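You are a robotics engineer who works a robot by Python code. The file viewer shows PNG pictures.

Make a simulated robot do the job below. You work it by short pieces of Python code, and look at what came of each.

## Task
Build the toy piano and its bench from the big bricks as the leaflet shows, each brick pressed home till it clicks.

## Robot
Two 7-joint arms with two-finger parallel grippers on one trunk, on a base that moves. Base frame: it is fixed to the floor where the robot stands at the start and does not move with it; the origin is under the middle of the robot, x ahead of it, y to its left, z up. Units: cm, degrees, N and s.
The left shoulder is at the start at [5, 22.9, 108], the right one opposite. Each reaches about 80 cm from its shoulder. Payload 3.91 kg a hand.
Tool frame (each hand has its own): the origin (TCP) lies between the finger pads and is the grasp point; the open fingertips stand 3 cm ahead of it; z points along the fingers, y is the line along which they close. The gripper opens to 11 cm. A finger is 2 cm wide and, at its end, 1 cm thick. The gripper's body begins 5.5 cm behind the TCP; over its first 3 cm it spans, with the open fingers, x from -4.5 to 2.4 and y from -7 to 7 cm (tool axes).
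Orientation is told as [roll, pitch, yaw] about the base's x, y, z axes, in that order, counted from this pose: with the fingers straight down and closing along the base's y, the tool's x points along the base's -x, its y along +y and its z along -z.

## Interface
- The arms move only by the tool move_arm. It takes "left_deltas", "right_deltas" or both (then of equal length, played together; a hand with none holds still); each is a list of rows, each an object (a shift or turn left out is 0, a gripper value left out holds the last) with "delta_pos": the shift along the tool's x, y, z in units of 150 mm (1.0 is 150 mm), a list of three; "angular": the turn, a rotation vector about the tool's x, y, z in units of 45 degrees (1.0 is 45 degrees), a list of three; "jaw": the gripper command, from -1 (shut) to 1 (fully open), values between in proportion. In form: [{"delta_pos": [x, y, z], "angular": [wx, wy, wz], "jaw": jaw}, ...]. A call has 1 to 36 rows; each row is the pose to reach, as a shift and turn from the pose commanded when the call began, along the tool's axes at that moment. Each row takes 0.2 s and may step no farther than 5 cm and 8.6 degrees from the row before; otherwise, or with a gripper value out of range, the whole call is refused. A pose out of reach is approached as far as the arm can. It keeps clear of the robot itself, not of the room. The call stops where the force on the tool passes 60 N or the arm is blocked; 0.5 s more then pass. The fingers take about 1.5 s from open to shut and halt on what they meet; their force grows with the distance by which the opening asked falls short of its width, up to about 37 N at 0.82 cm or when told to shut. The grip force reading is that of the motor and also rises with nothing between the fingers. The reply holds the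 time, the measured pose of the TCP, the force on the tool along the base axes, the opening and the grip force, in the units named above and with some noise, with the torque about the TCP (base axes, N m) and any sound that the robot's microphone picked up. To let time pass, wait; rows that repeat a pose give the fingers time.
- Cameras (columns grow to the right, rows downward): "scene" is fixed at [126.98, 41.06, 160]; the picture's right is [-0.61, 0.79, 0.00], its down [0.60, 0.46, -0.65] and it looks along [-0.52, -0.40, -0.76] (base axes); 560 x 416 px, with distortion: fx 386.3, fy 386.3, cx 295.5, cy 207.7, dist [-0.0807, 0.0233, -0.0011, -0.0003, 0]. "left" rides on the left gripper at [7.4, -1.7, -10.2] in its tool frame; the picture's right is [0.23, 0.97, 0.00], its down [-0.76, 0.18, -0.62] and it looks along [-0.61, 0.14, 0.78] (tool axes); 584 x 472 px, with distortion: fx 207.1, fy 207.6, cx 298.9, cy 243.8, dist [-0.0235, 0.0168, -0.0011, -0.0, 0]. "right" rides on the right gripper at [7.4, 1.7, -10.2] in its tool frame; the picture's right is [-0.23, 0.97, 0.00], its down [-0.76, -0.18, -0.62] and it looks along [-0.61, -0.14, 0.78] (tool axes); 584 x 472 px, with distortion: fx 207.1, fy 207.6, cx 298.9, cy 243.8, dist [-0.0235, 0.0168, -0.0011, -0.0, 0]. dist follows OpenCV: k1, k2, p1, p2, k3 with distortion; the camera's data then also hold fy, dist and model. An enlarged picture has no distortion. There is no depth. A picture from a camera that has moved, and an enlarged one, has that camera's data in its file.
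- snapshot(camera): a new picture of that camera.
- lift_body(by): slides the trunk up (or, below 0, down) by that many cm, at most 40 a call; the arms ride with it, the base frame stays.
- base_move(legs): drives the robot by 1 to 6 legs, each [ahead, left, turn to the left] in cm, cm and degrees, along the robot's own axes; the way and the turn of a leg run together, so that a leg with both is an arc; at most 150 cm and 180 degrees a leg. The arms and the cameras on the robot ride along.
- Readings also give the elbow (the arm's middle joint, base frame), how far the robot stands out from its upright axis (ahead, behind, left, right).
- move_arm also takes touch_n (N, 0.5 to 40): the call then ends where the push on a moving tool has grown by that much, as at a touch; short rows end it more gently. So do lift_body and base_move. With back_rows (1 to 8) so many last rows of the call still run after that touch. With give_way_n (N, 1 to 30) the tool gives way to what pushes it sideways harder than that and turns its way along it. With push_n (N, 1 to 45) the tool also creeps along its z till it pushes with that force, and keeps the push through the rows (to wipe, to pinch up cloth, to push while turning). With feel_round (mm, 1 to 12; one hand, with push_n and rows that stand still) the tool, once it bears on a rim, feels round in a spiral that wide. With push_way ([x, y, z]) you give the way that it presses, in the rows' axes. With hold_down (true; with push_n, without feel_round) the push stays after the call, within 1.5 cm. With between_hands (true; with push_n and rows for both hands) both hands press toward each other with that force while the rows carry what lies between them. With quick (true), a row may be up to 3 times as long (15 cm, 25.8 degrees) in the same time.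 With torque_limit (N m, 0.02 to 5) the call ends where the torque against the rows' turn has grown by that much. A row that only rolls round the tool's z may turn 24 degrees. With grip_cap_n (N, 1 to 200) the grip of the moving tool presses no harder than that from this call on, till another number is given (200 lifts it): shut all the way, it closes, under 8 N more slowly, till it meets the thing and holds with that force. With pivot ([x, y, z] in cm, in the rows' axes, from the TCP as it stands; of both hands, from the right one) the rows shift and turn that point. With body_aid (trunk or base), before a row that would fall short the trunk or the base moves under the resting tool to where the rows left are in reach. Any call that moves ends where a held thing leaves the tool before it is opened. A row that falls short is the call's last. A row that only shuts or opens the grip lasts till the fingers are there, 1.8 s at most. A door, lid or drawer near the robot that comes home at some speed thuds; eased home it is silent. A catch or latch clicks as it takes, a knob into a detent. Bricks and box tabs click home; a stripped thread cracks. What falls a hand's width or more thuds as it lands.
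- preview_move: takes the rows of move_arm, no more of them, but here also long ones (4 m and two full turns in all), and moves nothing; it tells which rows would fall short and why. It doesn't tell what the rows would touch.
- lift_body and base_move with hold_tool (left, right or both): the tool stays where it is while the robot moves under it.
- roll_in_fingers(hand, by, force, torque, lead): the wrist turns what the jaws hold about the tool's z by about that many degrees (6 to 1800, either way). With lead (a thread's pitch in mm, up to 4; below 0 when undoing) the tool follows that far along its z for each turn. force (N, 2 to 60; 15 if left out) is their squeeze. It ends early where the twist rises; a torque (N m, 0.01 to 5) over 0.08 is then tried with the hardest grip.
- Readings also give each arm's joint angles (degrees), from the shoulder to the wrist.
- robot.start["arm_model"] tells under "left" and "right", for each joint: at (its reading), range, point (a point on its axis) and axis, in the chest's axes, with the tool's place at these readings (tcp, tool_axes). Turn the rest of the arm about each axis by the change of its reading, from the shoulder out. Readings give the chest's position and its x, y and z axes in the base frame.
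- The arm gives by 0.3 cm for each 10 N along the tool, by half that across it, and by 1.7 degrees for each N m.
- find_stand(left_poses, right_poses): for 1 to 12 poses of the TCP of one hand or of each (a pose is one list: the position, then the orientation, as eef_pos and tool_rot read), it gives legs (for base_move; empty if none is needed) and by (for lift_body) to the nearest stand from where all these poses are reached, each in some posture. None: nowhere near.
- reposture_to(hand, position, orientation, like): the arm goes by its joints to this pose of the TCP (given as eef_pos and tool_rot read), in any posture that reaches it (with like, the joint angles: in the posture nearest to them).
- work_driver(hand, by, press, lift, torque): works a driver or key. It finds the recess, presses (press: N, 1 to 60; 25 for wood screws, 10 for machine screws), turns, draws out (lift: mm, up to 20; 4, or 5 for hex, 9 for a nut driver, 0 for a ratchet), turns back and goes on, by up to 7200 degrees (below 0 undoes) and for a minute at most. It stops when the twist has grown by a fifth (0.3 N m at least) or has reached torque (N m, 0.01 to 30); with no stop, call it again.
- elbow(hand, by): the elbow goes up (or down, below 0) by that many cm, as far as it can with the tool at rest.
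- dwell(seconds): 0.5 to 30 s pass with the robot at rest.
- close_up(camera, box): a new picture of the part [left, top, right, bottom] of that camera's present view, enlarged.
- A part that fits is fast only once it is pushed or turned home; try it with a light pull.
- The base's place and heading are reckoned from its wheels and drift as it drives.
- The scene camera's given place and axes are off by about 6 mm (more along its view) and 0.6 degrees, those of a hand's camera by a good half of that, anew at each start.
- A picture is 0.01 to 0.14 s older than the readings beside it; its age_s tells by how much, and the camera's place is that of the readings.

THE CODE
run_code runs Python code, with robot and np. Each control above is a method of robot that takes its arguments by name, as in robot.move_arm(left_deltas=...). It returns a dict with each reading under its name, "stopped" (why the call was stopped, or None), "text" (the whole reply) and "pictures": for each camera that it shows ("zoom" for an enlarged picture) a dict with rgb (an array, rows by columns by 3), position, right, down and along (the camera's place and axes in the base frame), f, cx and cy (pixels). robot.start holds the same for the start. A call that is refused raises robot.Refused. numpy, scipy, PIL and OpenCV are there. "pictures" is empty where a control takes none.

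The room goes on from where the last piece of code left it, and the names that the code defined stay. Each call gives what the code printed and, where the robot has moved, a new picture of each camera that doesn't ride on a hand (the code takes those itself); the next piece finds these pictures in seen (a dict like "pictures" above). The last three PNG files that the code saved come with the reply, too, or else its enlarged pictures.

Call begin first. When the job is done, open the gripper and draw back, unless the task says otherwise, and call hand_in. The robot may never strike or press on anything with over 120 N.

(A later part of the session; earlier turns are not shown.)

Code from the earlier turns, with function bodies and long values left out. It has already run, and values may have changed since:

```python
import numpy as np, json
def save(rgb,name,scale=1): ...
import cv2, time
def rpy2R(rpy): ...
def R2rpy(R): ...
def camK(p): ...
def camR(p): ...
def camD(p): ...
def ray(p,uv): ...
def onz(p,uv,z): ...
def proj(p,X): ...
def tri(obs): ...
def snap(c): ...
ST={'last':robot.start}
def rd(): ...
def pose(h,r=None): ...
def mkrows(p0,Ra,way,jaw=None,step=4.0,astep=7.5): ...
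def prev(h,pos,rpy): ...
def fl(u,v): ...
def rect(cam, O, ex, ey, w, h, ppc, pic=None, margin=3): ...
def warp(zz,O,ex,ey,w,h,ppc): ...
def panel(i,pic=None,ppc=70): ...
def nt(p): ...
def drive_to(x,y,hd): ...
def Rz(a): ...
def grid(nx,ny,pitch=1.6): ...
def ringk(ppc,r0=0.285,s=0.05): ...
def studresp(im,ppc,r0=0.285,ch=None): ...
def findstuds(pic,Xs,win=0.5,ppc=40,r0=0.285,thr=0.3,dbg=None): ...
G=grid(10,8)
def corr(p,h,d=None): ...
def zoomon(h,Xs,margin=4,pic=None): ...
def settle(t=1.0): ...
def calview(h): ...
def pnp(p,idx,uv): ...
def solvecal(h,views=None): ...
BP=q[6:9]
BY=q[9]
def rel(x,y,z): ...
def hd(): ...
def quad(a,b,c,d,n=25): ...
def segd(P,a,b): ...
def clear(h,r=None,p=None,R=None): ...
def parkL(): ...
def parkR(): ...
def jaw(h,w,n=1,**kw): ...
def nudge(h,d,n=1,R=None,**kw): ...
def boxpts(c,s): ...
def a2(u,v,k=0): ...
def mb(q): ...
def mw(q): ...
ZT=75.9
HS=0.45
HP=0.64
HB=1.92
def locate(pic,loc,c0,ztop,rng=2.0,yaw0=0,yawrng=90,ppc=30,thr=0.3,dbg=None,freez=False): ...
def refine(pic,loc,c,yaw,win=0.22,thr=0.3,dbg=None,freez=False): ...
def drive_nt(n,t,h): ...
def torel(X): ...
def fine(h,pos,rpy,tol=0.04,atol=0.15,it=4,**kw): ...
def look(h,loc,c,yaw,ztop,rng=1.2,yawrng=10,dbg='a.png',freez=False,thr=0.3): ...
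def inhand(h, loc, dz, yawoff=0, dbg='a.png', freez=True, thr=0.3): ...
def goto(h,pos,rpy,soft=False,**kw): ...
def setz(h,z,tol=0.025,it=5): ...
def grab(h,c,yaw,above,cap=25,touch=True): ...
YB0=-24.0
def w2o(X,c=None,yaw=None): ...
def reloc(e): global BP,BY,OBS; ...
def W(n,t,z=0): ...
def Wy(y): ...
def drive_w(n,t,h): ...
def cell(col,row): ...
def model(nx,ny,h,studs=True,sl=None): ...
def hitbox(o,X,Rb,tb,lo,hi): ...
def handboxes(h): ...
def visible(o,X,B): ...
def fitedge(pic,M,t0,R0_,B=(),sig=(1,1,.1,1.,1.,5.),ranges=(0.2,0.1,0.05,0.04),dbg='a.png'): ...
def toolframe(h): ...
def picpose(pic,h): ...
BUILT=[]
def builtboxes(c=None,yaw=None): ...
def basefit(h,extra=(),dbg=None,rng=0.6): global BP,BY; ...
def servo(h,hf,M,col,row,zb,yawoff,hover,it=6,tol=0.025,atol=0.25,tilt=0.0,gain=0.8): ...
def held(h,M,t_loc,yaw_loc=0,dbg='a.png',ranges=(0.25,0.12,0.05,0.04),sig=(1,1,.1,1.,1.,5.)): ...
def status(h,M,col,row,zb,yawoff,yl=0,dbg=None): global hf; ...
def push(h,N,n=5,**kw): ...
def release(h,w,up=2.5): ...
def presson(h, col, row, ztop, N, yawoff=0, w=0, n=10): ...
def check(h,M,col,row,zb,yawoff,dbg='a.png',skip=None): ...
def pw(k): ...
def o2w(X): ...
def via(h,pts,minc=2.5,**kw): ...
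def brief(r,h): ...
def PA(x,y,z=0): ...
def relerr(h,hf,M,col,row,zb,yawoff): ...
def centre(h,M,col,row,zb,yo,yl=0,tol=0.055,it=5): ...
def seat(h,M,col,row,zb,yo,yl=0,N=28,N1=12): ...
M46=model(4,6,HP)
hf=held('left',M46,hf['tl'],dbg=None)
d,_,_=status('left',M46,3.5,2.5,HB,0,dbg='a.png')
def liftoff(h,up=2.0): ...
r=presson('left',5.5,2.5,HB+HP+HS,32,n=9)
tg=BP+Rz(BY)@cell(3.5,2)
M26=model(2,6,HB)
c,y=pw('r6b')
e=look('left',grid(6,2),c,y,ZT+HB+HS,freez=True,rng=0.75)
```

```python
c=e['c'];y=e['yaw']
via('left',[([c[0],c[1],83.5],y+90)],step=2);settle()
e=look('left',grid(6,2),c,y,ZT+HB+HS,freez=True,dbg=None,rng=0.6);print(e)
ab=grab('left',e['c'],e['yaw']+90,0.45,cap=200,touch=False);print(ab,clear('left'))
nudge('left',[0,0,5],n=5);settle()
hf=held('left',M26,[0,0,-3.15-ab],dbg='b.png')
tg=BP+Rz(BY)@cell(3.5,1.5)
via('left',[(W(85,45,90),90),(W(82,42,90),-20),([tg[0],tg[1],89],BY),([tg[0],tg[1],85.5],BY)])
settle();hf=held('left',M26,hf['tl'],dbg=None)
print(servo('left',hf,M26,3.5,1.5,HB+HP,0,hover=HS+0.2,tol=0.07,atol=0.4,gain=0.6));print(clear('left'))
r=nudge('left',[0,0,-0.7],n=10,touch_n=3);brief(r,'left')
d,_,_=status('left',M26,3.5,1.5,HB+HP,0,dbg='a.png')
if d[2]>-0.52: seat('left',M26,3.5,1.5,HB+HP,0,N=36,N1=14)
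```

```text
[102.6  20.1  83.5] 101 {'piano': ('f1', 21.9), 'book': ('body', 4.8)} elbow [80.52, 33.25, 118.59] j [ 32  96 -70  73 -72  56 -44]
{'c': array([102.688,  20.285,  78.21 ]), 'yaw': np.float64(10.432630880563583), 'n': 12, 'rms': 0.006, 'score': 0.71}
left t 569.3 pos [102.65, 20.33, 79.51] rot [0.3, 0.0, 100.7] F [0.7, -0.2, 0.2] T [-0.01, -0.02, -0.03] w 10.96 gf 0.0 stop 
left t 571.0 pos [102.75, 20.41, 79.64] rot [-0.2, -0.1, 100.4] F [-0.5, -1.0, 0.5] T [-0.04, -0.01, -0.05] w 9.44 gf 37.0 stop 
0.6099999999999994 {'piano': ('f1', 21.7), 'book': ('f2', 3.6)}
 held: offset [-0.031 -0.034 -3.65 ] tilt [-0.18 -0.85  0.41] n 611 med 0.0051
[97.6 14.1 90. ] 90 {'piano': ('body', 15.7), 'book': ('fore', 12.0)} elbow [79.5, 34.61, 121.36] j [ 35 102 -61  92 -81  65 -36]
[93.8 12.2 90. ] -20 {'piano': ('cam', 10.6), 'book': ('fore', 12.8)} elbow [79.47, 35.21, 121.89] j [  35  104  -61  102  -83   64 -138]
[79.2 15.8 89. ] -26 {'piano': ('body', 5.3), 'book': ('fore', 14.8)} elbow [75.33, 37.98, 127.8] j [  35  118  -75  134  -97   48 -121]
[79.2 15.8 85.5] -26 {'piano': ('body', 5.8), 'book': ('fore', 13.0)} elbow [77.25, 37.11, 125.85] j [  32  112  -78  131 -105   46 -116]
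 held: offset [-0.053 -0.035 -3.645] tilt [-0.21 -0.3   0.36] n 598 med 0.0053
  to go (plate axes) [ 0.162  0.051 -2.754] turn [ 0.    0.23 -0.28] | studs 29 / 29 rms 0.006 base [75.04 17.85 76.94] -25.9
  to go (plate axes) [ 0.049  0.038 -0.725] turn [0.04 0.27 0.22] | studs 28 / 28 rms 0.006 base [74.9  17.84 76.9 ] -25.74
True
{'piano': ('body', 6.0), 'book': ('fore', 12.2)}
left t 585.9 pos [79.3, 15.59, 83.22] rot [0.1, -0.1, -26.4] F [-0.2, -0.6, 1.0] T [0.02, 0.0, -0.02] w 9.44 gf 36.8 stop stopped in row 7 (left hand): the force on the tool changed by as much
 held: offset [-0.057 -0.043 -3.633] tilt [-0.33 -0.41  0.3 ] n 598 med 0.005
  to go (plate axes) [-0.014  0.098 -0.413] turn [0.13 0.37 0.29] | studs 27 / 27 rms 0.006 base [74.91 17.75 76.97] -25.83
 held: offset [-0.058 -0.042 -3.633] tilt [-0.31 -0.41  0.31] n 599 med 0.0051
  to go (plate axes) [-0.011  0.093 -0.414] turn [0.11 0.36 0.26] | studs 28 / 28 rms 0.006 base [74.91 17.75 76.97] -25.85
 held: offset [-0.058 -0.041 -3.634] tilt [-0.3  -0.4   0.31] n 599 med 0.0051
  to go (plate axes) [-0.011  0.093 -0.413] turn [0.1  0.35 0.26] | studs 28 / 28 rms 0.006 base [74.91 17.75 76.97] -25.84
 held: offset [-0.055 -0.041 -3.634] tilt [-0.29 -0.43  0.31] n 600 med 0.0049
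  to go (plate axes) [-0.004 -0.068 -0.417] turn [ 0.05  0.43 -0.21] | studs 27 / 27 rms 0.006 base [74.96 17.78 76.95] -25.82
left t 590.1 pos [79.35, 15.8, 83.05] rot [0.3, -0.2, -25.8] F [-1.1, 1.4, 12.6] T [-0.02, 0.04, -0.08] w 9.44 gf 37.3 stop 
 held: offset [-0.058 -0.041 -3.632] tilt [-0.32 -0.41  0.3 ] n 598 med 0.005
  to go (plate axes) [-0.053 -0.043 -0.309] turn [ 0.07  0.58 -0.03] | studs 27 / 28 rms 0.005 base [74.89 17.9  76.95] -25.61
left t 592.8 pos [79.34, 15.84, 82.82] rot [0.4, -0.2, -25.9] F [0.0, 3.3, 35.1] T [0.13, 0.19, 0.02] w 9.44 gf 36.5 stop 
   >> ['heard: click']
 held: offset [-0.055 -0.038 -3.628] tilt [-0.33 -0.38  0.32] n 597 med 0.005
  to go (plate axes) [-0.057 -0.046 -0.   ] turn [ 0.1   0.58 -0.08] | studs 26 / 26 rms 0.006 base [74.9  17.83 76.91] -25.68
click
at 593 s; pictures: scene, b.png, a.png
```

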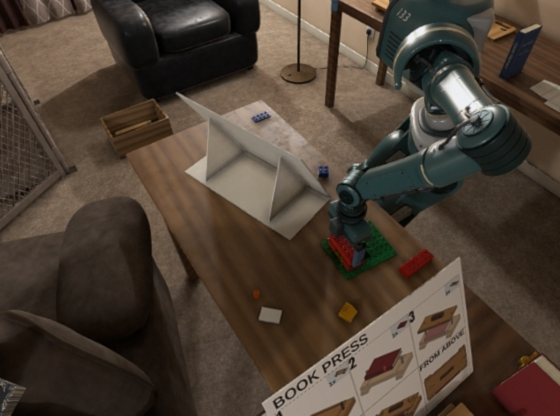

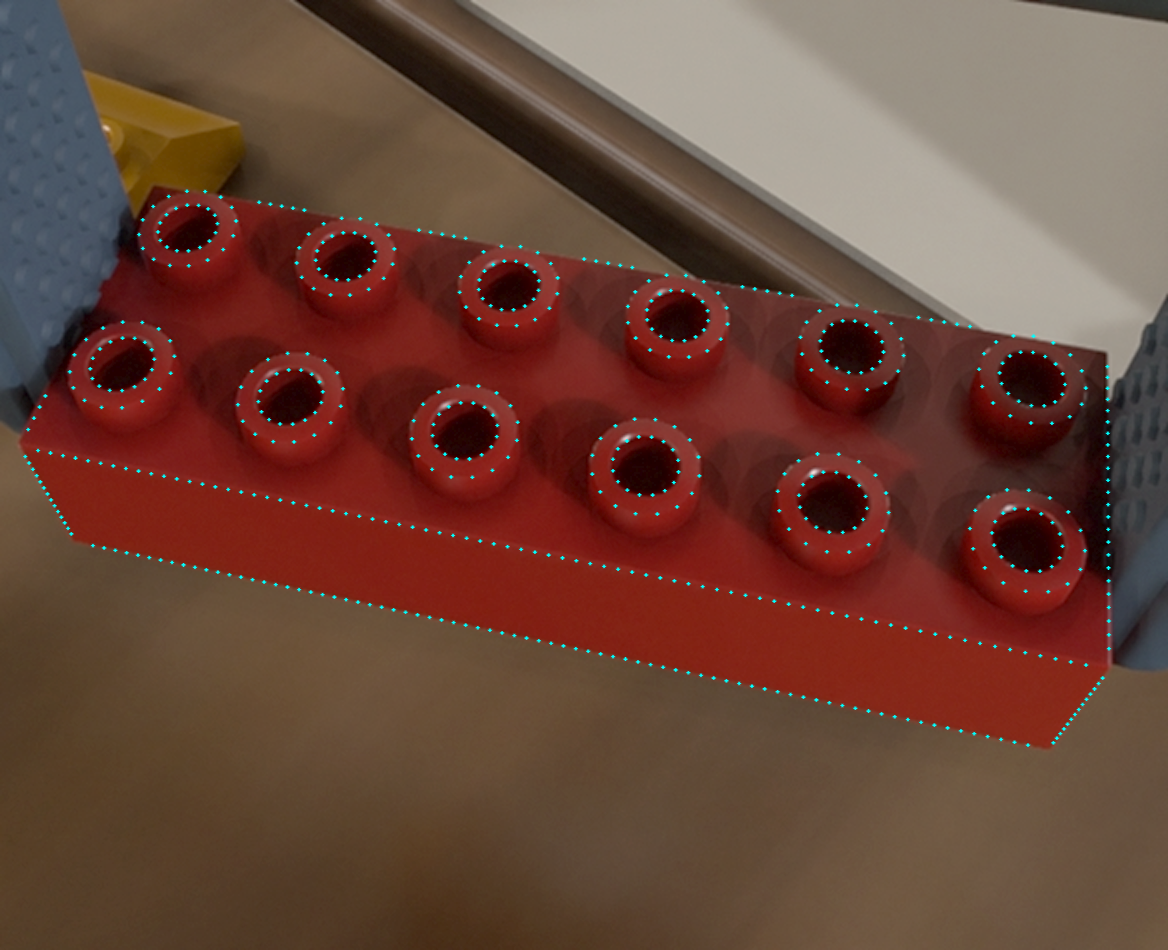

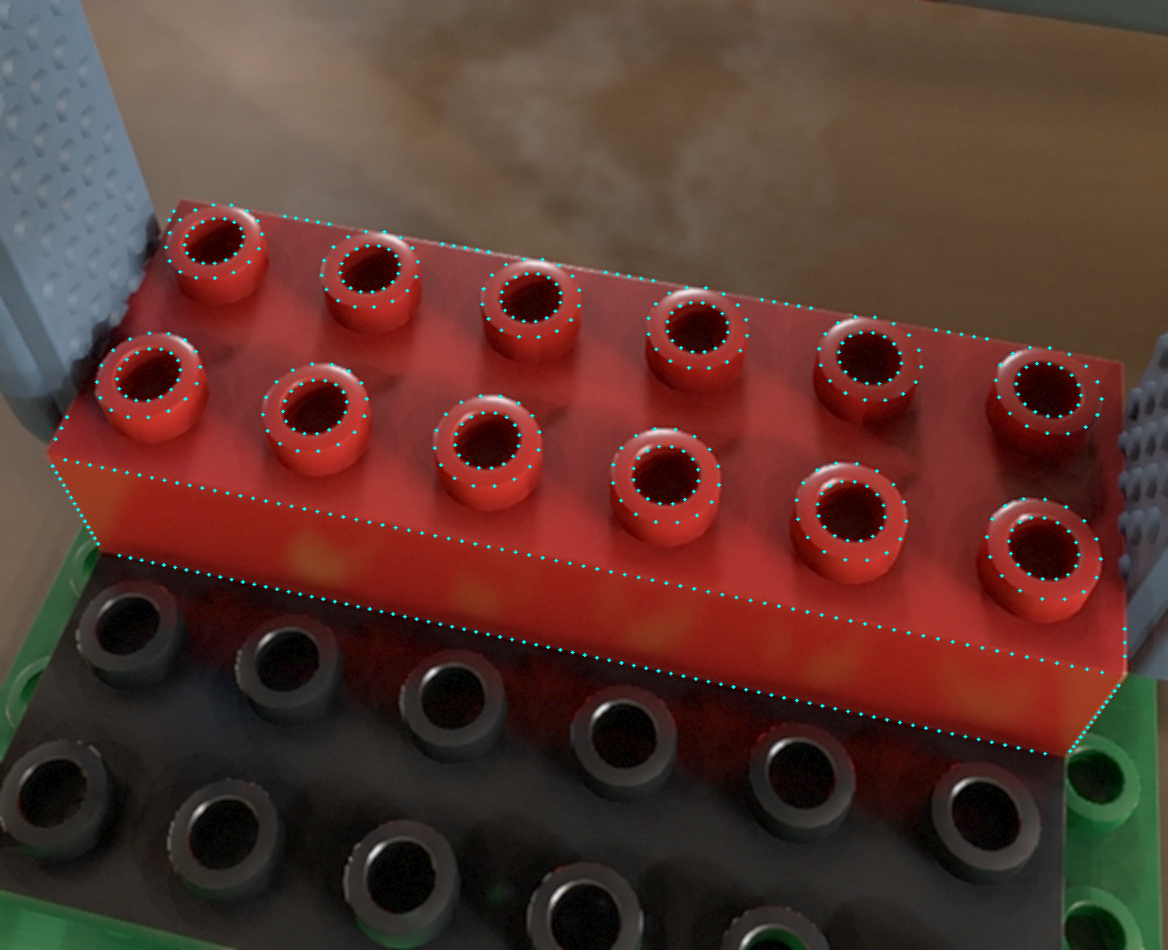

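```python
release('left',11,up=3.5)
BUILT.append(('wall1',1,6,1,2,HB+HP,HB,True))
via('left',[(W(70,42,92),BY)]);settle();e=basefit('left');reloc(e)
MT23=model(2,3,HP,studs=False)
def lookbox(h,M,c,yaw,dbg='a.png',ranges=(0.8,0.4,0.2,0.08,0.04)):
    t=np.array([c[0],c[1],ZT]);zz=zoomon(h,M['P']@Rz(yaw).T+t,14);ST['zz']=zz
    f=fitedge(zz,M,t,Rz(yaw),handboxes(h),sig=(3,3,.15,.2,.2,30),ranges=ranges,dbg=dbg);print(' box at',f['t'],f['rpy'],f['n'],f['med'])
    return dict(c=f['t'],yaw=f['rpy'][2])
c,y=pw('w1');y+=90;print(c,y)
jaw('left',7)
via('left',[(W(84,43,92),0),([c[0],c[1],87],y)])
settle();e=lookbox('left',MT23,c,y)
```

```text
left t 594.9 pos [79.32, 15.75, 82.77] rot [0.1, -0.1, -25.8] F [-0.2, 0.2, -0.2] T [0.03, 0.02, 0.0] w 11.0 gf 0.2 stop 
left t 596.1 pos [79.21, 15.81, 85.78] rot [0.1, -0.1, -25.8] F [-0.1, 0.8, 0.0] T [-0.01, -0.01, 0.03] w 11.0 gf 0.1 stop 
[82.4 16.1 92. ] -26 {'piano': ('body', 5.9), 'book': ('body', 13.4)} elbow [74.33, 38.29, 129.24] j [  35  121  -69  128  -86   52 -132]
[103.08  10.17   0.  ] 26.04349690234801
[96.2 12.7 92. ] 0 {'piano': ('cam', 9.7), 'book': ('body', 11.9)} elbow [79.28, 34.91, 122.75] j [  33  104  -56   97  -80   67 -123]
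[103.1  10.2  87. ] 26 {'piano': ('cam', 15.0), 'book': ('upper', 7.8)} elbow [82.22, 30.07, 114.39] j [  34   85  -50   72  -89   73 -106]
 box at [103.094  10.666  75.999] [-0.016  0.037 24.901] 149 0.0034
at 603 s; pictures: scene, a.png
```

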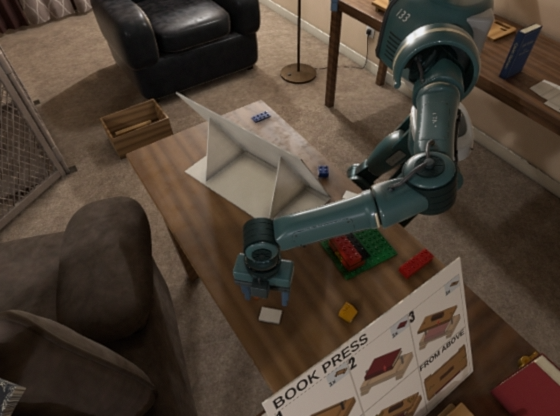

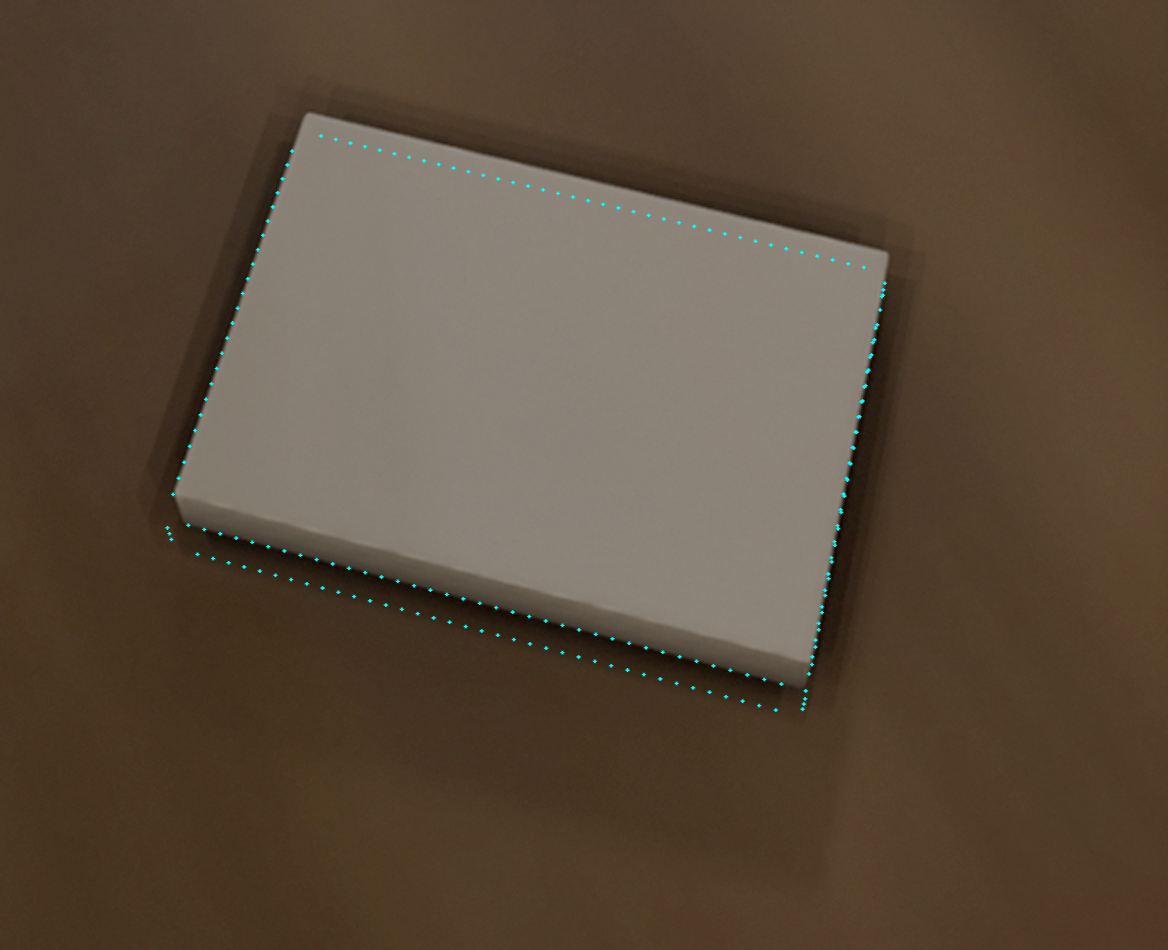

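```python
def sil(M):
    lo,hi=M['box'];k=~((abs(M['P'][:,0]-lo[0])<1e-6)&(abs(M['P'][:,2]-hi[2])<1e-6));N=dict(M);N['P']=M['P'][k];N['T']=M['T'][k];return N
MTs=sil(MT23)
e=lookbox('left',MTs,e['c'],e['yaw'],dbg=None);c=e['c'];y=e['yaw']
via('left',[([c[0],c[1],82.5],y)],step=2);settle()
e=lookbox('left',MTs,c,y,dbg='b.png',ranges=(0.4,0.2,0.08,0.04))
ab=grab('left',e['c'],e['yaw'],0.3,cap=200,touch=True);print(ab,clear('left'))
nudge('left',[0,0,4],n=5);settle()
hf=held('left',MTs,[0,0,-3.1-ab],dbg=None,ranges=(0.35,0.15,0.06),sig=(1,1,.1,.5,.5,5))
hf=held('left',MT23,hf['tl'],ranges=(0.08,0.04),sig=(1,1,.1,.5,.5,5))
```

```text
box at [103.271  10.751  75.95 ] [-0.009  0.033 24.901] 155 0.0062
[103.3  10.8  82.5] 25 {'piano': ('cam', 16.5), 'book': ('upper', 6.8)} elbow [82.58, 29.24, 112.4] j [  31   81  -52   68  -89   68 -110]
 box at [103.29   10.768  75.818] [ 0.011  0.055 24.755] 132 0.0058
touch at 79.02 F [0.3, 0.1, 0.3] stopped True
left t 613.3 pos [103.41, 10.66, 79.34] rot [0.4, 0.1, 24.7] F [-0.1, -0.1, -0.4] T [0.0, -0.04, 0.01] w 7.01 gf 0.1 stop 
left t 615.0 pos [103.41, 10.66, 79.34] rot [0.4, 0.1, 24.7] F [-0.4, 0.3, -0.6] T [0.0, 0.03, 0.02] w 4.68 gf 36.9 stop 
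0.3200000000000074 {'piano': ('fore', 16.8), 'book': ('upper', 6.8)}
 held: offset [-0.035 -0.023 -3.368] tilt [0.   0.03 0.32] n 104 med 0.0003
 held: offset [-0.035 -0.029 -3.367] tilt [-0.04  0.17  0.26] n 138 med 0.0014
at 617 s; pictures: scene, b.png, a.png
```

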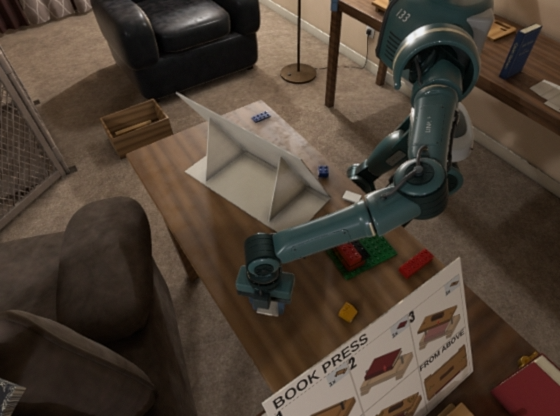

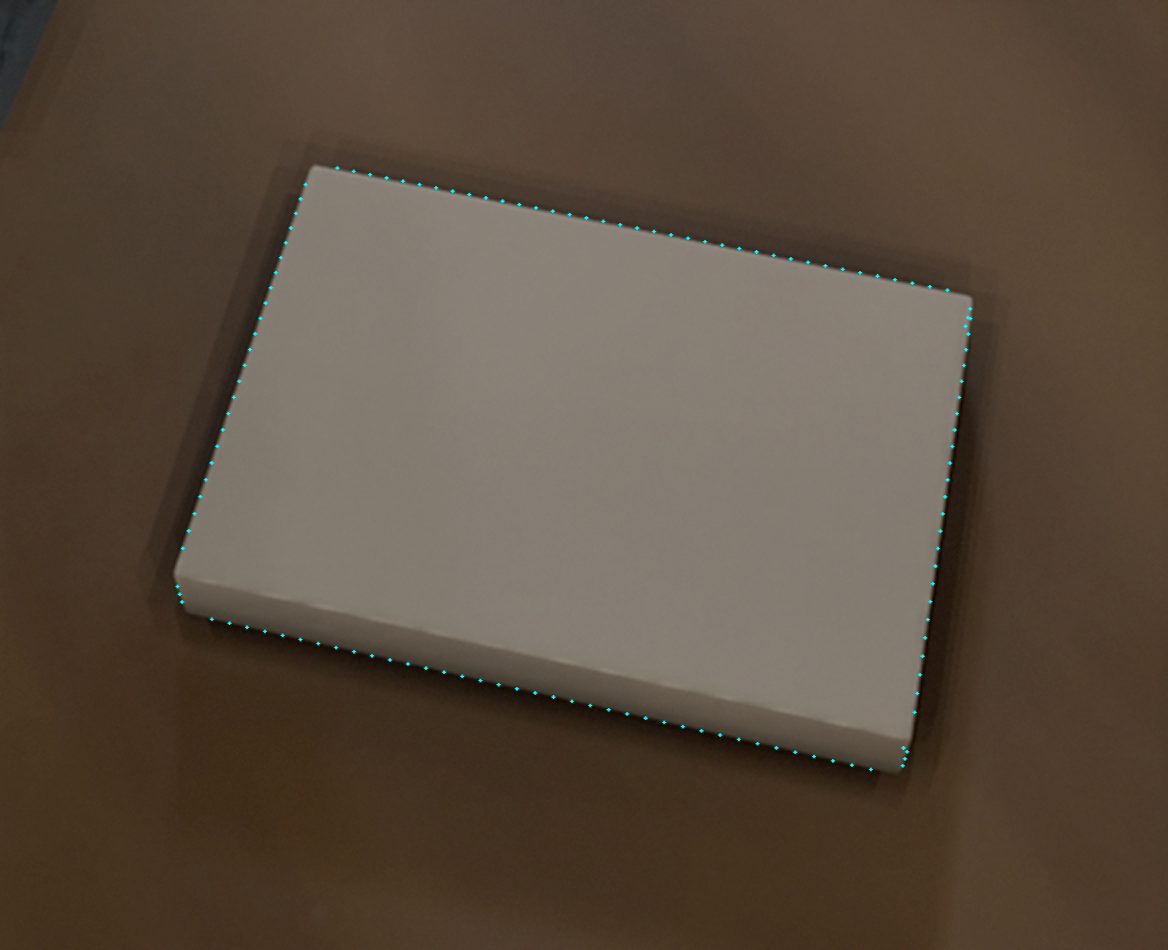

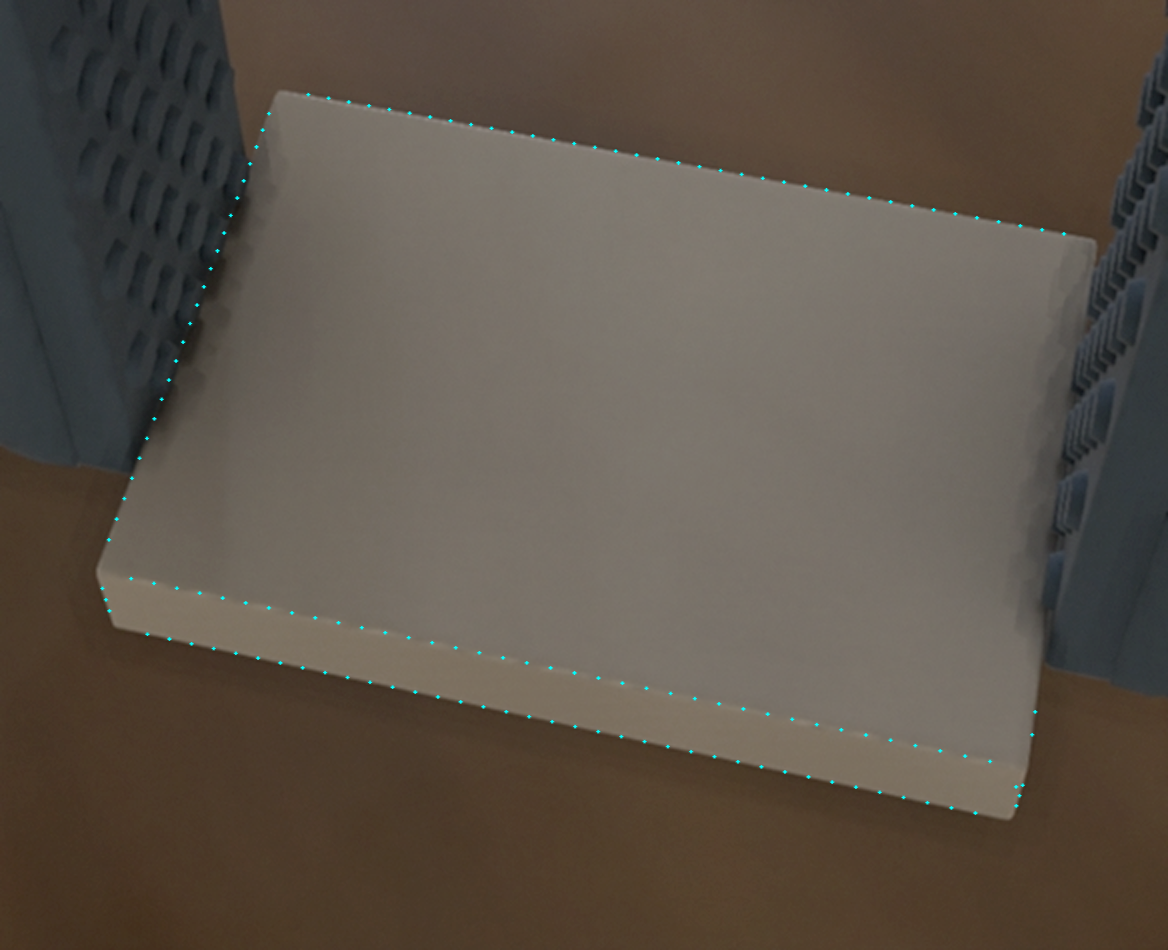

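```python
ZB2=HB+HP
tg=BP+Rz(BY)@cell(5,3.75)
via('left',[(W(84,43,90),0),(W(72,42,89),BY),([tg[0],tg[1],88],BY)])
settle();relerr('left',hf,MT23,5,3.75,ZB2,0)
print(servo('left',hf,MT23,5,3.75,ZB2,0,hover=2.8,tol=0.12,atol=0.6,gain=0.7,it=2))
print(servo('left',hf,MT23,5,3.75,ZB2,0,hover=0.75,tol=0.12,atol=0.5,gain=0.7,it=2));print(clear('left'),ST['last']['left_joint angles'])
print(servo('left',hf,MT23,5,3.57,ZB2,0,hover=0.7,tol=0.07,atol=0.4,gain=0.7,it=4))
r=nudge('left',[0,0,-0.7],n=10,touch_n=3);brief(r,'left')
d,_,_=status('left',MT23,5,3.5,ZB2,0,dbg='a.png')
```

```text
[96.2 12.7 90. ] 0 {'piano': ('cam', 9.5), 'book': ('body', 12.7)} elbow [79.95, 34.35, 122.52] j [  28  103  -55   96  -81   62 -122]
[84.5 15.6 89. ] -26 {'piano': ('body', 6.9), 'book': ('f1', 13.0)} elbow [76.35, 36.22, 128.76] j [  27  116  -66  123  -87   47 -132]
[75.1 15.2 88. ] -26 {'piano': ('body', 4.7), 'book': ('fore', 16.1)} elbow [76.56, 36.0, 128.56] j [  25  117  -71  140 -108   45 -108]
  to go (plate axes) [-0.15  -0.303 -5.617] turn [-0.27 -0.36  0.24] | studs 42 / 42 rms 0.006 base [74.9  17.82 77.04] -25.67
  to go (plate axes) [-0.154 -0.304 -5.619] turn [-0.27 -0.36  0.23] | studs 42 / 42 rms 0.006 base [74.9  17.82 77.03] -25.68
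  to go (plate axes) [ 0.169  0.098 -2.781] turn [-0.05 -0.18 -0.14] | studs 41 / 41 rms 0.005 base [74.88 17.81 76.98] -25.66
  to go (plate axes) [ 0.078 -0.042 -2.796] turn [-0.08 -0.16 -0.14] | studs 41 / 41 rms 0.006 base [74.96 17.93 77.08] -25.63
True
  to go (plate axes) [ 0.08  -0.031 -2.791] turn [-0.07 -0.16 -0.14] | studs 41 / 41 rms 0.006 base [74.96 17.93 77.08] -25.64
  to go (plate axes) [-0.165 -0.002 -0.739] turn [-0.03 -0.18 -0.16] | studs 41 / 41 rms 0.006 base [74.91 17.84 77.02] -25.55
  to go (plate axes) [ 0.065 -0.015 -0.747] turn [-0.14 -0.04 -0.16] | studs 41 / 41 rms 0.006 base [74.91 17.93 77.09] -25.65
True
{'piano': ('body', 4.4), 'book': ('fore', 13.3)} [22.8, 107.6, -75.1, 135.9, -120.0, 44.0, -99.1]
  to go (plate axes) [ 0.352 -0.005 -0.742] turn [-0.13 -0.04 -0.15] | studs 41 / 41 rms 0.006 base [74.91 17.94 77.09] -25.64
  to go (plate axes) [-0.058  0.022 -0.62 ] turn [-0.04 -0.19  0.34] | studs 41 / 41 rms 0.006 base [74.94 17.81 77.01] -25.6
True
left t 633.3 pos [75.23, 14.97, 82.96] rot [0.1, -0.1, -26.2] F [0.0, -0.3, 0.5] T [-0.01, 0.01, 0.0] w 4.68 gf 37.4 stop stopped in row 7 (left hand): the force on the tool changed by as much
 held: offset [-0.039 -0.027 -3.371] tilt [ 0.02 -0.16  0.34] n 126 med 0.0041
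  to go (plate axes) [ 0.113  0.094 -0.431] turn [-0.14  0.19  0.26] | studs 41 / 41 rms 0.006 base [74.95 17.8  76.9 ] -25.55
at 634 s; pictures: scene, a.png
```

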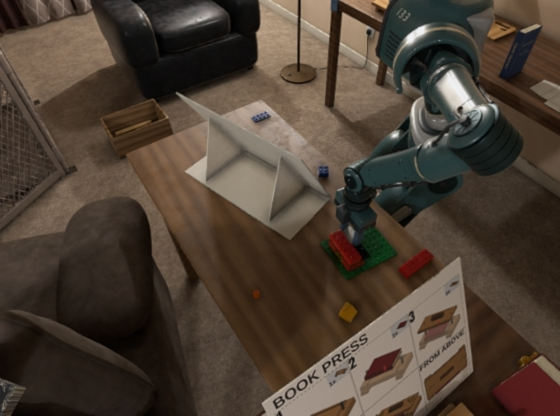

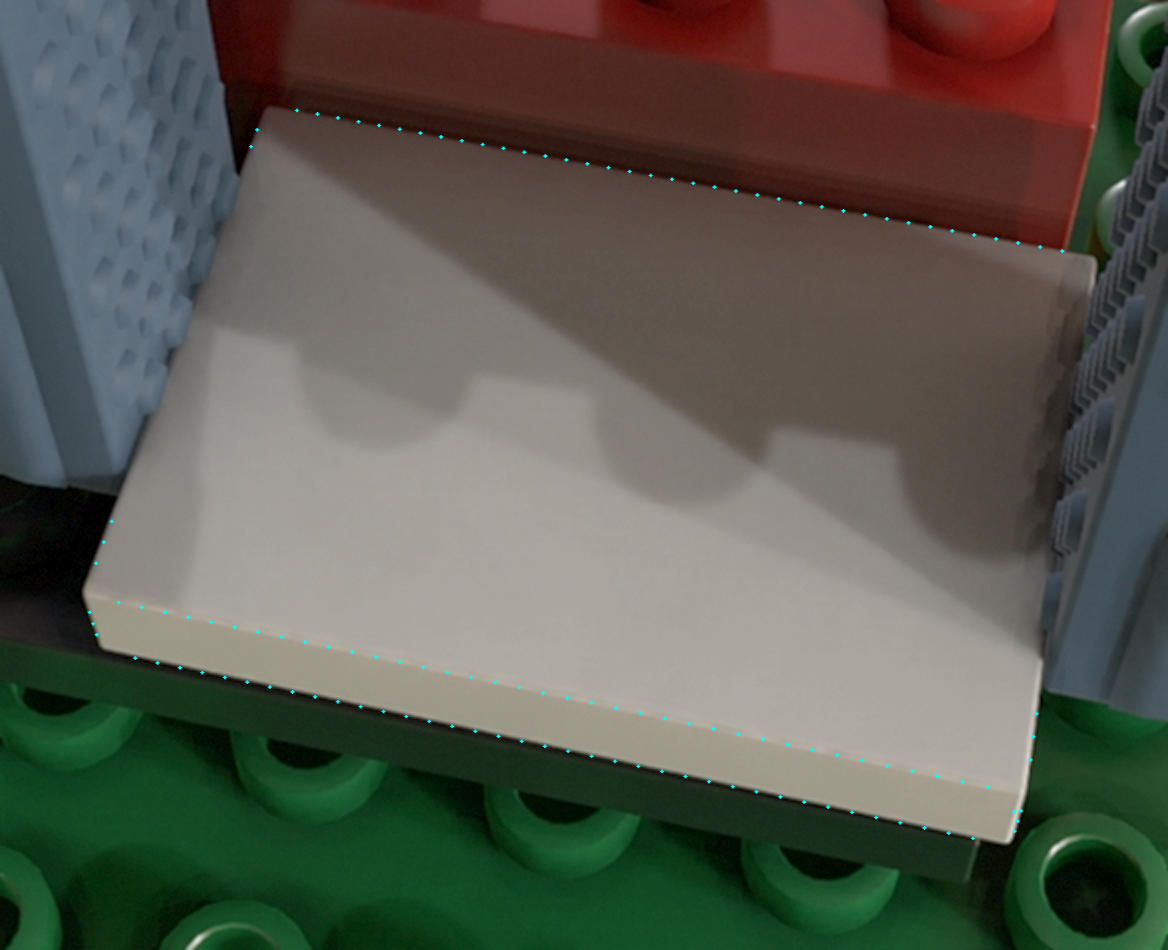

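```python
d=centre('left',MT23,5,3.5,ZB2,0)
r=push('left',10,n=6);d,rv,_=status('left',MT23,5,3.5,ZB2,0,dbg='a.png')
if d[2]>-0.36:
    r=push('left',17,n=6);d,rv,_=status('left',MT23,5,3.5,ZB2,0,dbg='a.png')
```

```text
held: offset [-0.038 -0.027 -3.373] tilt [ 0.03 -0.17  0.34] n 126 med 0.0043
  to go (plate axes) [ 0.108  0.094 -0.43 ] turn [-0.14  0.21  0.26] | studs 41 / 41 rms 0.006 base [74.96 17.8  76.9 ] -25.54
 held: offset [-0.035 -0.027 -3.389] tilt [-0.23  0.03  0.36] n 124 med 0.0072
  to go (plate axes) [-0.072 -0.033 -0.41 ] turn [ 0.14 -0.06  0.25] | studs 41 / 41 rms 0.006 base [74.94 17.87 76.94] -25.66
left t 636.6 pos [75.46, 14.94, 82.86] rot [0.2, -0.2, -26.2] F [0.8, 1.9, 9.2] T [0.04, 0.0, -0.01] w 4.68 gf 37.0 stop 
 held: offset [-0.033 -0.027 -3.388] tilt [-0.01 -0.12  0.35] n 125 med 0.0045
  to go (plate axes) [-0.055 -0.046 -0.281] turn [-0.15  0.2  -0.29] | studs 41 / 41 rms 0.006 base [74.97 17.78 76.89] -26.09
left t 638.5 pos [75.39, 15.04, 82.58] rot [0.4, -0.1, -26.2] F [-0.4, 2.0, 16.0] T [0.14, 0.02, -0.01] w 4.68 gf 37.1 stop 
 held: offset [-0.036 -0.025 -3.379] tilt [-0.   -0.16  0.37] n 125 med 0.0051
  to go (plate axes) [-0.047 -0.047 -0.122] turn [-0.3   0.34 -0.29] | studs 41 / 41 rms 0.006 base [74.98 17.88 76.99] -26.09
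at 639 s; pictures: scene, a.png
```

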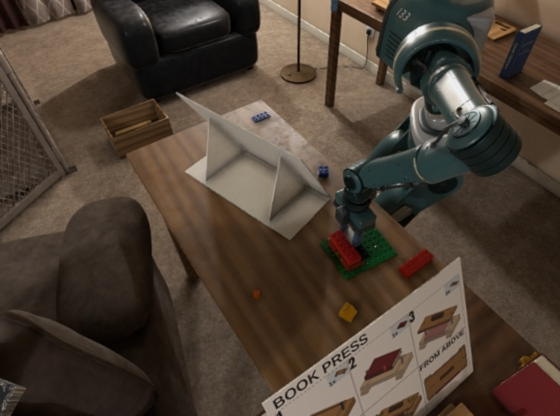

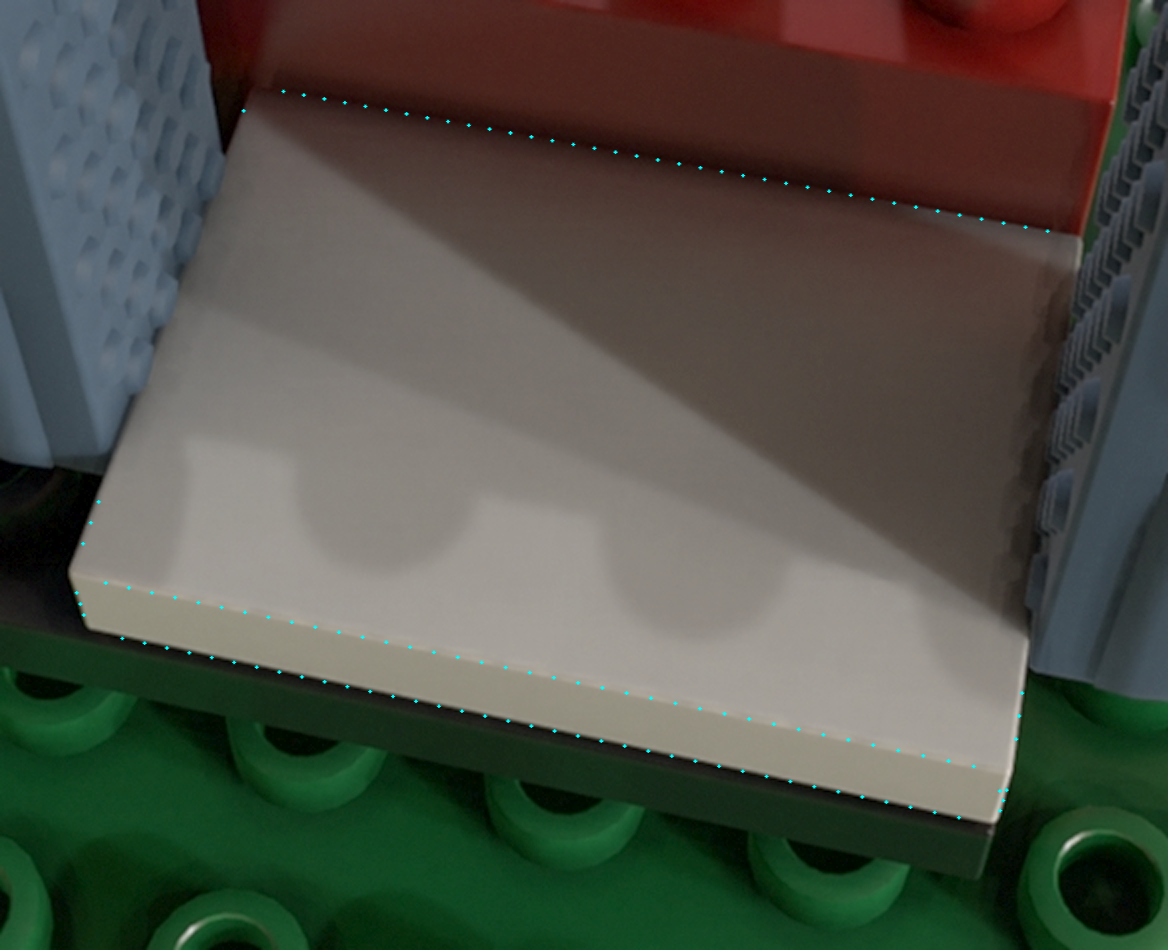

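```python
release('left',6,up=1.5)
r=presson('left',5,3.45,ZB2+HP,26,n=9);liftoff('left',2.5)
BUILT.append(('tileR',4,6,3,4,ZB2,HP,False))
jaw('left',8,grip_cap_n=200)
check('left',MT23,5,3.5,ZB2,0,skip='tileR')
```

```text
left t 640.4 pos [75.39, 15.04, 82.6] rot [0.4, 0.0, -26.2] F [-0.3, -0.3, -0.1] T [-0.02, -0.03, -0.01] w 5.97 gf 0.0 stop 
left t 641.5 pos [75.47, 15.04, 83.94] rot [0.0, 0.1, -25.9] F [-0.2, -0.2, 0.2] T [-0.02, -0.01, 0.01] w 5.97 gf 0.0 stop 
 touch at 82.91 expected 82.89 True
left t 652.0 pos [75.48, 14.91, 82.83] rot [0.0, -0.6, -26.3] F [0.9, 2.8, 27.5] T [0.13, 0.1, 0.03] w 0.0 gf 0.2 stop 
   >> ['heard: click']
 seat error (plate axes) [0.013 0.031 0.072] tilt [0.2  0.28 0.05] n 169 0.0044
at 656 s; pictures: scene, a.png
```

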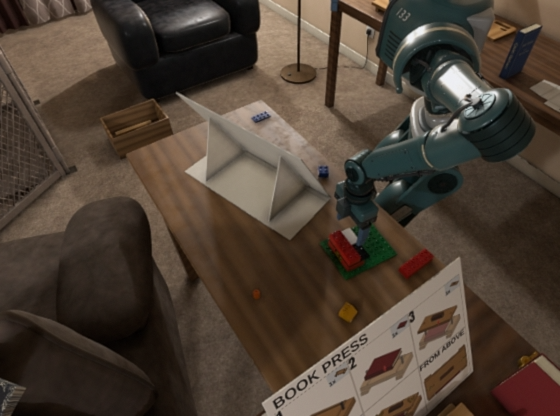

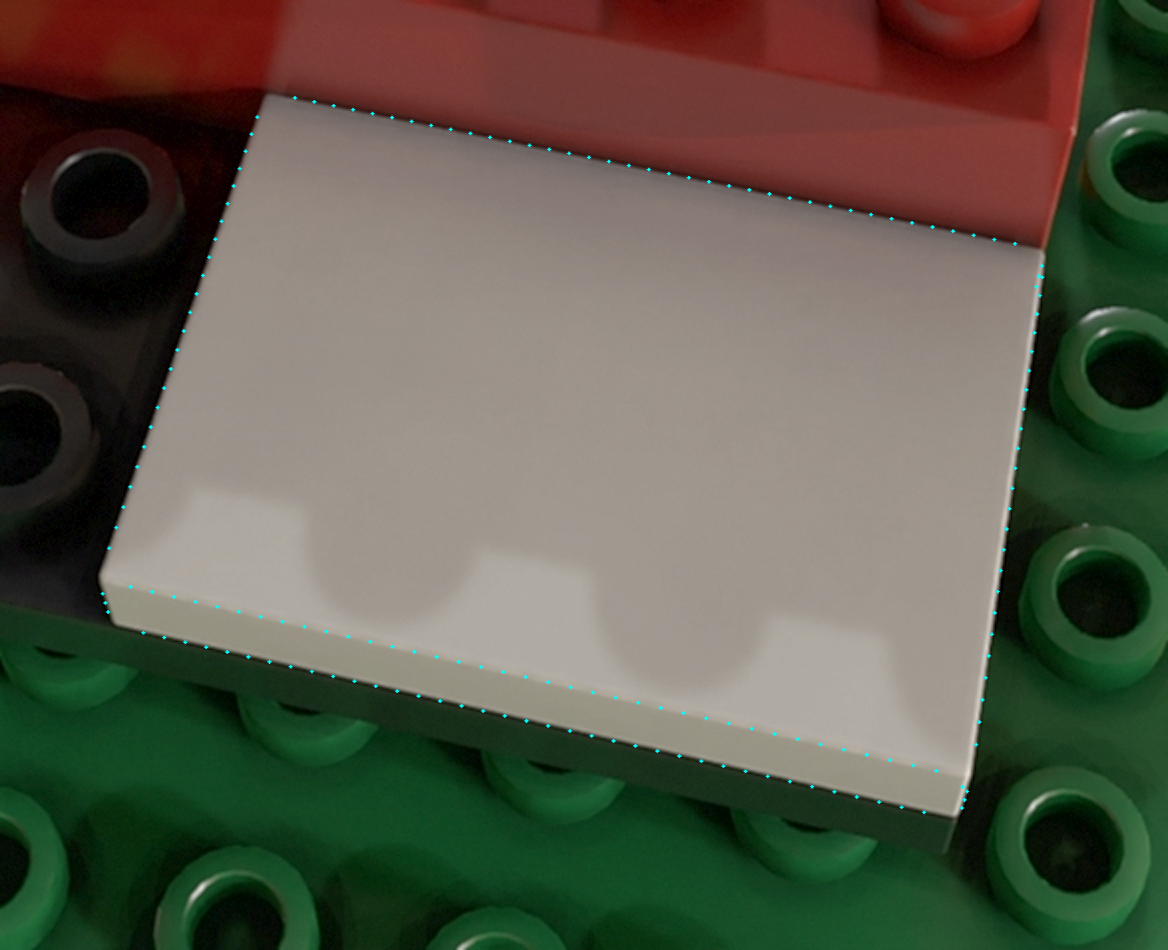

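```python
reloc(dict(c=BP,yaw=BY))
via('left',[(W(66,43,95),BY),(W(66,43,112),-40)])
r=drive_w(20,24,hd()-BY+YB0)
r=drive_w(20,24,-17);print(clear('left'),clear('right'),r['left_joint angles'],r['left_elbow'],r['left_eef_pos'])
```

```text
[79.2 18.2 95. ] -26 {'piano': ('body', 8.0), 'book': ('body', 12.1)} elbow [70.33, 37.6, 135.15] j [  30  133  -68  138  -82   45 -134]
[ 79.2  18.2 112. ] -40 {'piano': ('f2', 13.2), 'book': ('f1', 15.7)} elbow [66.01, 44.97, 128.69] j [  61  134  -47  130  -61   93 -153]
base [29.51, 15.12, -62.3] None t 660.2 out [34.1, 29.5, 53.2, 56.7]
base [29.39, 15.09, -18.1] None t 662.7 out [34.2, 29.5, 53.2, 56.7]
{'piano': ('upper', 45.3), 'book': ('f2', 23.8)} {'piano': ('f1', 26.5), 'book': ('f1', 59.4)} [61.2, 133.9, -46.8, 130.2, -61.2, 92.8, -152.9] [32.42, 62.56, 128.44] [60.47, 52.85, 112.06]
at 663 s; pictures: scene
```

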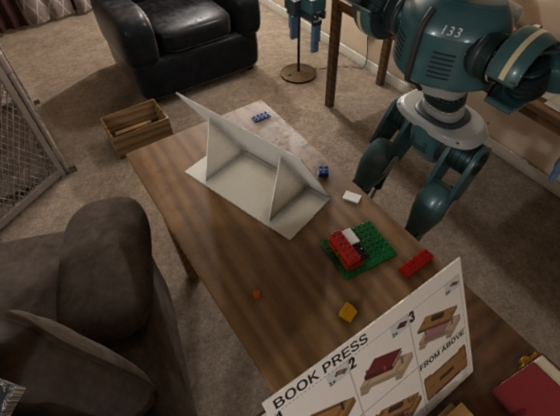

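```python
via('left',[(W(56,46,112),-5),(W(60,40,98),-20)])
settle();e=basefit('left',rng=0.78);print({k:v for k,v in e.items() if k!='pic'})
im=ST['zz']['rgb'].copy()
for u in proj(ST['zz'],G@Rz(BY).T+BP): cv2.circle(im,(int(u[0]),int(u[1])),2,(255,255,0),-1)
save(im[::-1,::-1],'b.png',1.5);reloc(e)
c=w2o([57.19,9.96,0]);y=Wy(12.2)
jaw('left',7)
via('left',[(W(54,32,94),0),([c[0],c[1],86],y)])
settle();e=lookbox('left',MTs,c,y)
```

```text
[ 70.7  24.4 112. ] -5 {'piano': ('f2', 18.9), 'book': ('f1', 15.6)} elbow [58.59, 50.92, 138.0] j [ -26  137   40  120  -51   74 -116]
[72.5 17.4 98. ] -20 {'piano': ('body', 9.6), 'book': ('body', 15.4)} elbow [67.63, 43.19, 132.15] j [ -54  147   45  116  -70   58 -116]
{'c': array([74.936, 17.959, 76.878]), 'yaw': np.float64(-25.822942615511526), 'n': 45, 'rms': 0.006, 'score': 0.7, 'nv': 45}
left t 669.4 pos [68.35, 14.84, 95.97] rot [-0.3, -0.2, -9.9] F [0.5, -0.4, 0.5] T [0.02, -0.02, -0.04] w 7.02 gf 0.0 stop 
   >> ['left hand out of reach, approached as far as the arm can: row 3 (row 3: joint 1, 2 at its end (1 is at the shoulder); short by 2.8 cm and 5.0 degrees)']
Traceback (most recent call last):
  File "code75", line 9, in <module>
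    via('left',[(W(54,32,94),0),([c[0],c[1],86],y)])
    ~~~^^^^^^^^^^^^^^^^^^^^^^^^^^^^^^^^^^^^^^^^^^^^^
  File "code54", line 4, in via
    r=goto(h,p,[0,0,y],quiet=True,**{'step':3,**kw});cl=clear(h);print(np.round(p,1),round(y),cl,'elbow',r[h+'_elbow'],'j',np.round(r[h+'_joint angles']).astype(int))
  File "code31", line 6, in goto
    brief(r,h);raise RuntimeError('move fell short')
               ^^^^^^^^^^^^^^^^^^^^^^^^^^^^^^^^^^^^^
RuntimeError: move fell short
at 669 s; pictures: scene, b.png
```

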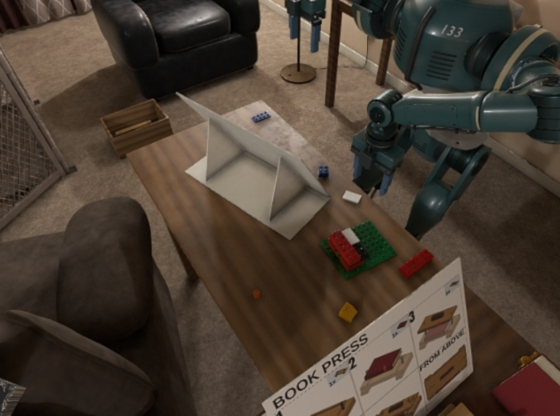

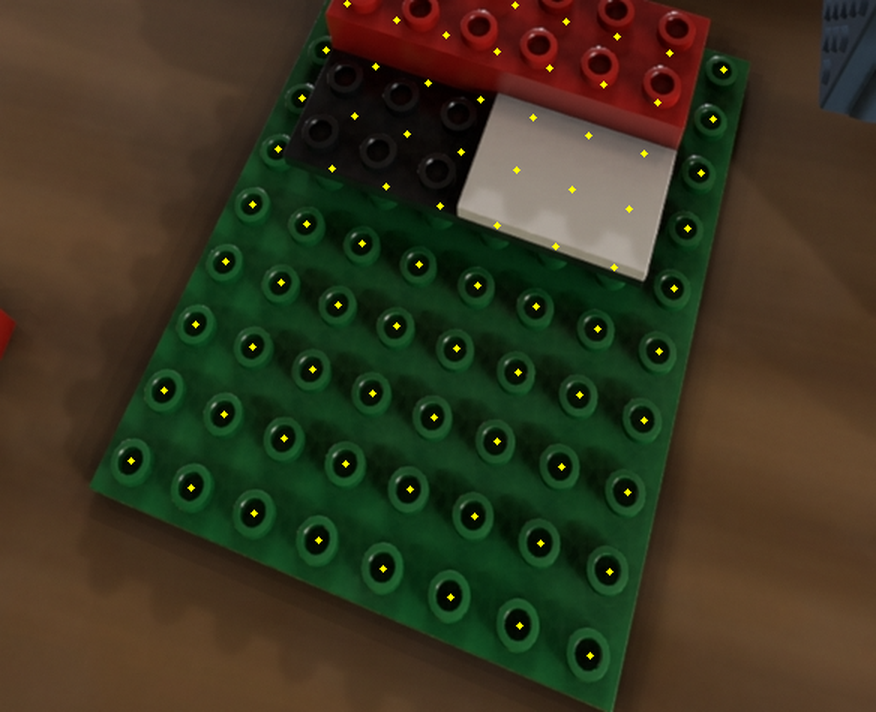

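```python
via('left',[(W(57,40,104),-10),(W(55,46,116),-10)])
p=W(54,46,116)
r=robot.reposture_to(hand='left',position=p.tolist(),orientation=[0,0,-18],like=[115,53,-82,118,-62,106,-108]);ST['last']=r;brief(r,'left');print(r['left_joint angles'],r['left_elbow'],clear('left'))
via('left',[(W(56,38,102),-15),(W(54,32,94),0),([c[0],c[1],86],y)])
settle();e=lookbox('left',MTs,c,y)
```

```text
[ 69.5  18.5 104. ] -10 {'piano': ('f2', 12.6), 'book': ('body', 17.6)} elbow [66.96, 47.73, 129.96] j [ -56  137   63  122  -70   75 -102]
[ 69.6  24.9 116. ] -10 {'piano': ('f2', 22.2), 'book': ('f1', 18.1)} elbow [61.56, 53.84, 131.95] j [ -41  126   68  119  -57   94 -111]
left t 677.9 pos [68.66, 25.21, 115.96] rot [0.0, -0.2, -18.1] F [0.2, 0.3, 0.3] T [0.03, 0.05, -0.01] w 7.02 gf 0.0 stop 
[119.4, 56.8, -88.0, 120.4, -62.3, 104.1, -112.8] [64.32, 53.81, 126.3] {'piano': ('f2', 23.0), 'book': ('f1', 17.7)}
[ 67.9  17.  102. ] -15 {'piano': ('f2', 12.0), 'book': ('upper', 19.1)} elbow [69.65, 46.9, 123.45] j [105  43 -99 124 -80  85 -98]
[64.1 11.9 94. ] 0 {'piano': ('f2', 7.5), 'book': ('upper', 14.0)} elbow [72.03, 40.03, 120.27] j [  98   30 -105  123  -90   77  -71]
[60.1  7.2 86. ] 10 {'piano': ('f2', 4.9), 'book': ('upper', 10.2)} elbow [72.25, 33.23, 114.34] j [  86   18 -110  116 -103   72  -51]
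 box at [60.341  7.361 75.931] [-0.028  0.032 10.609] 155 0.0048
at 683 s; pictures: scene, a.png
```

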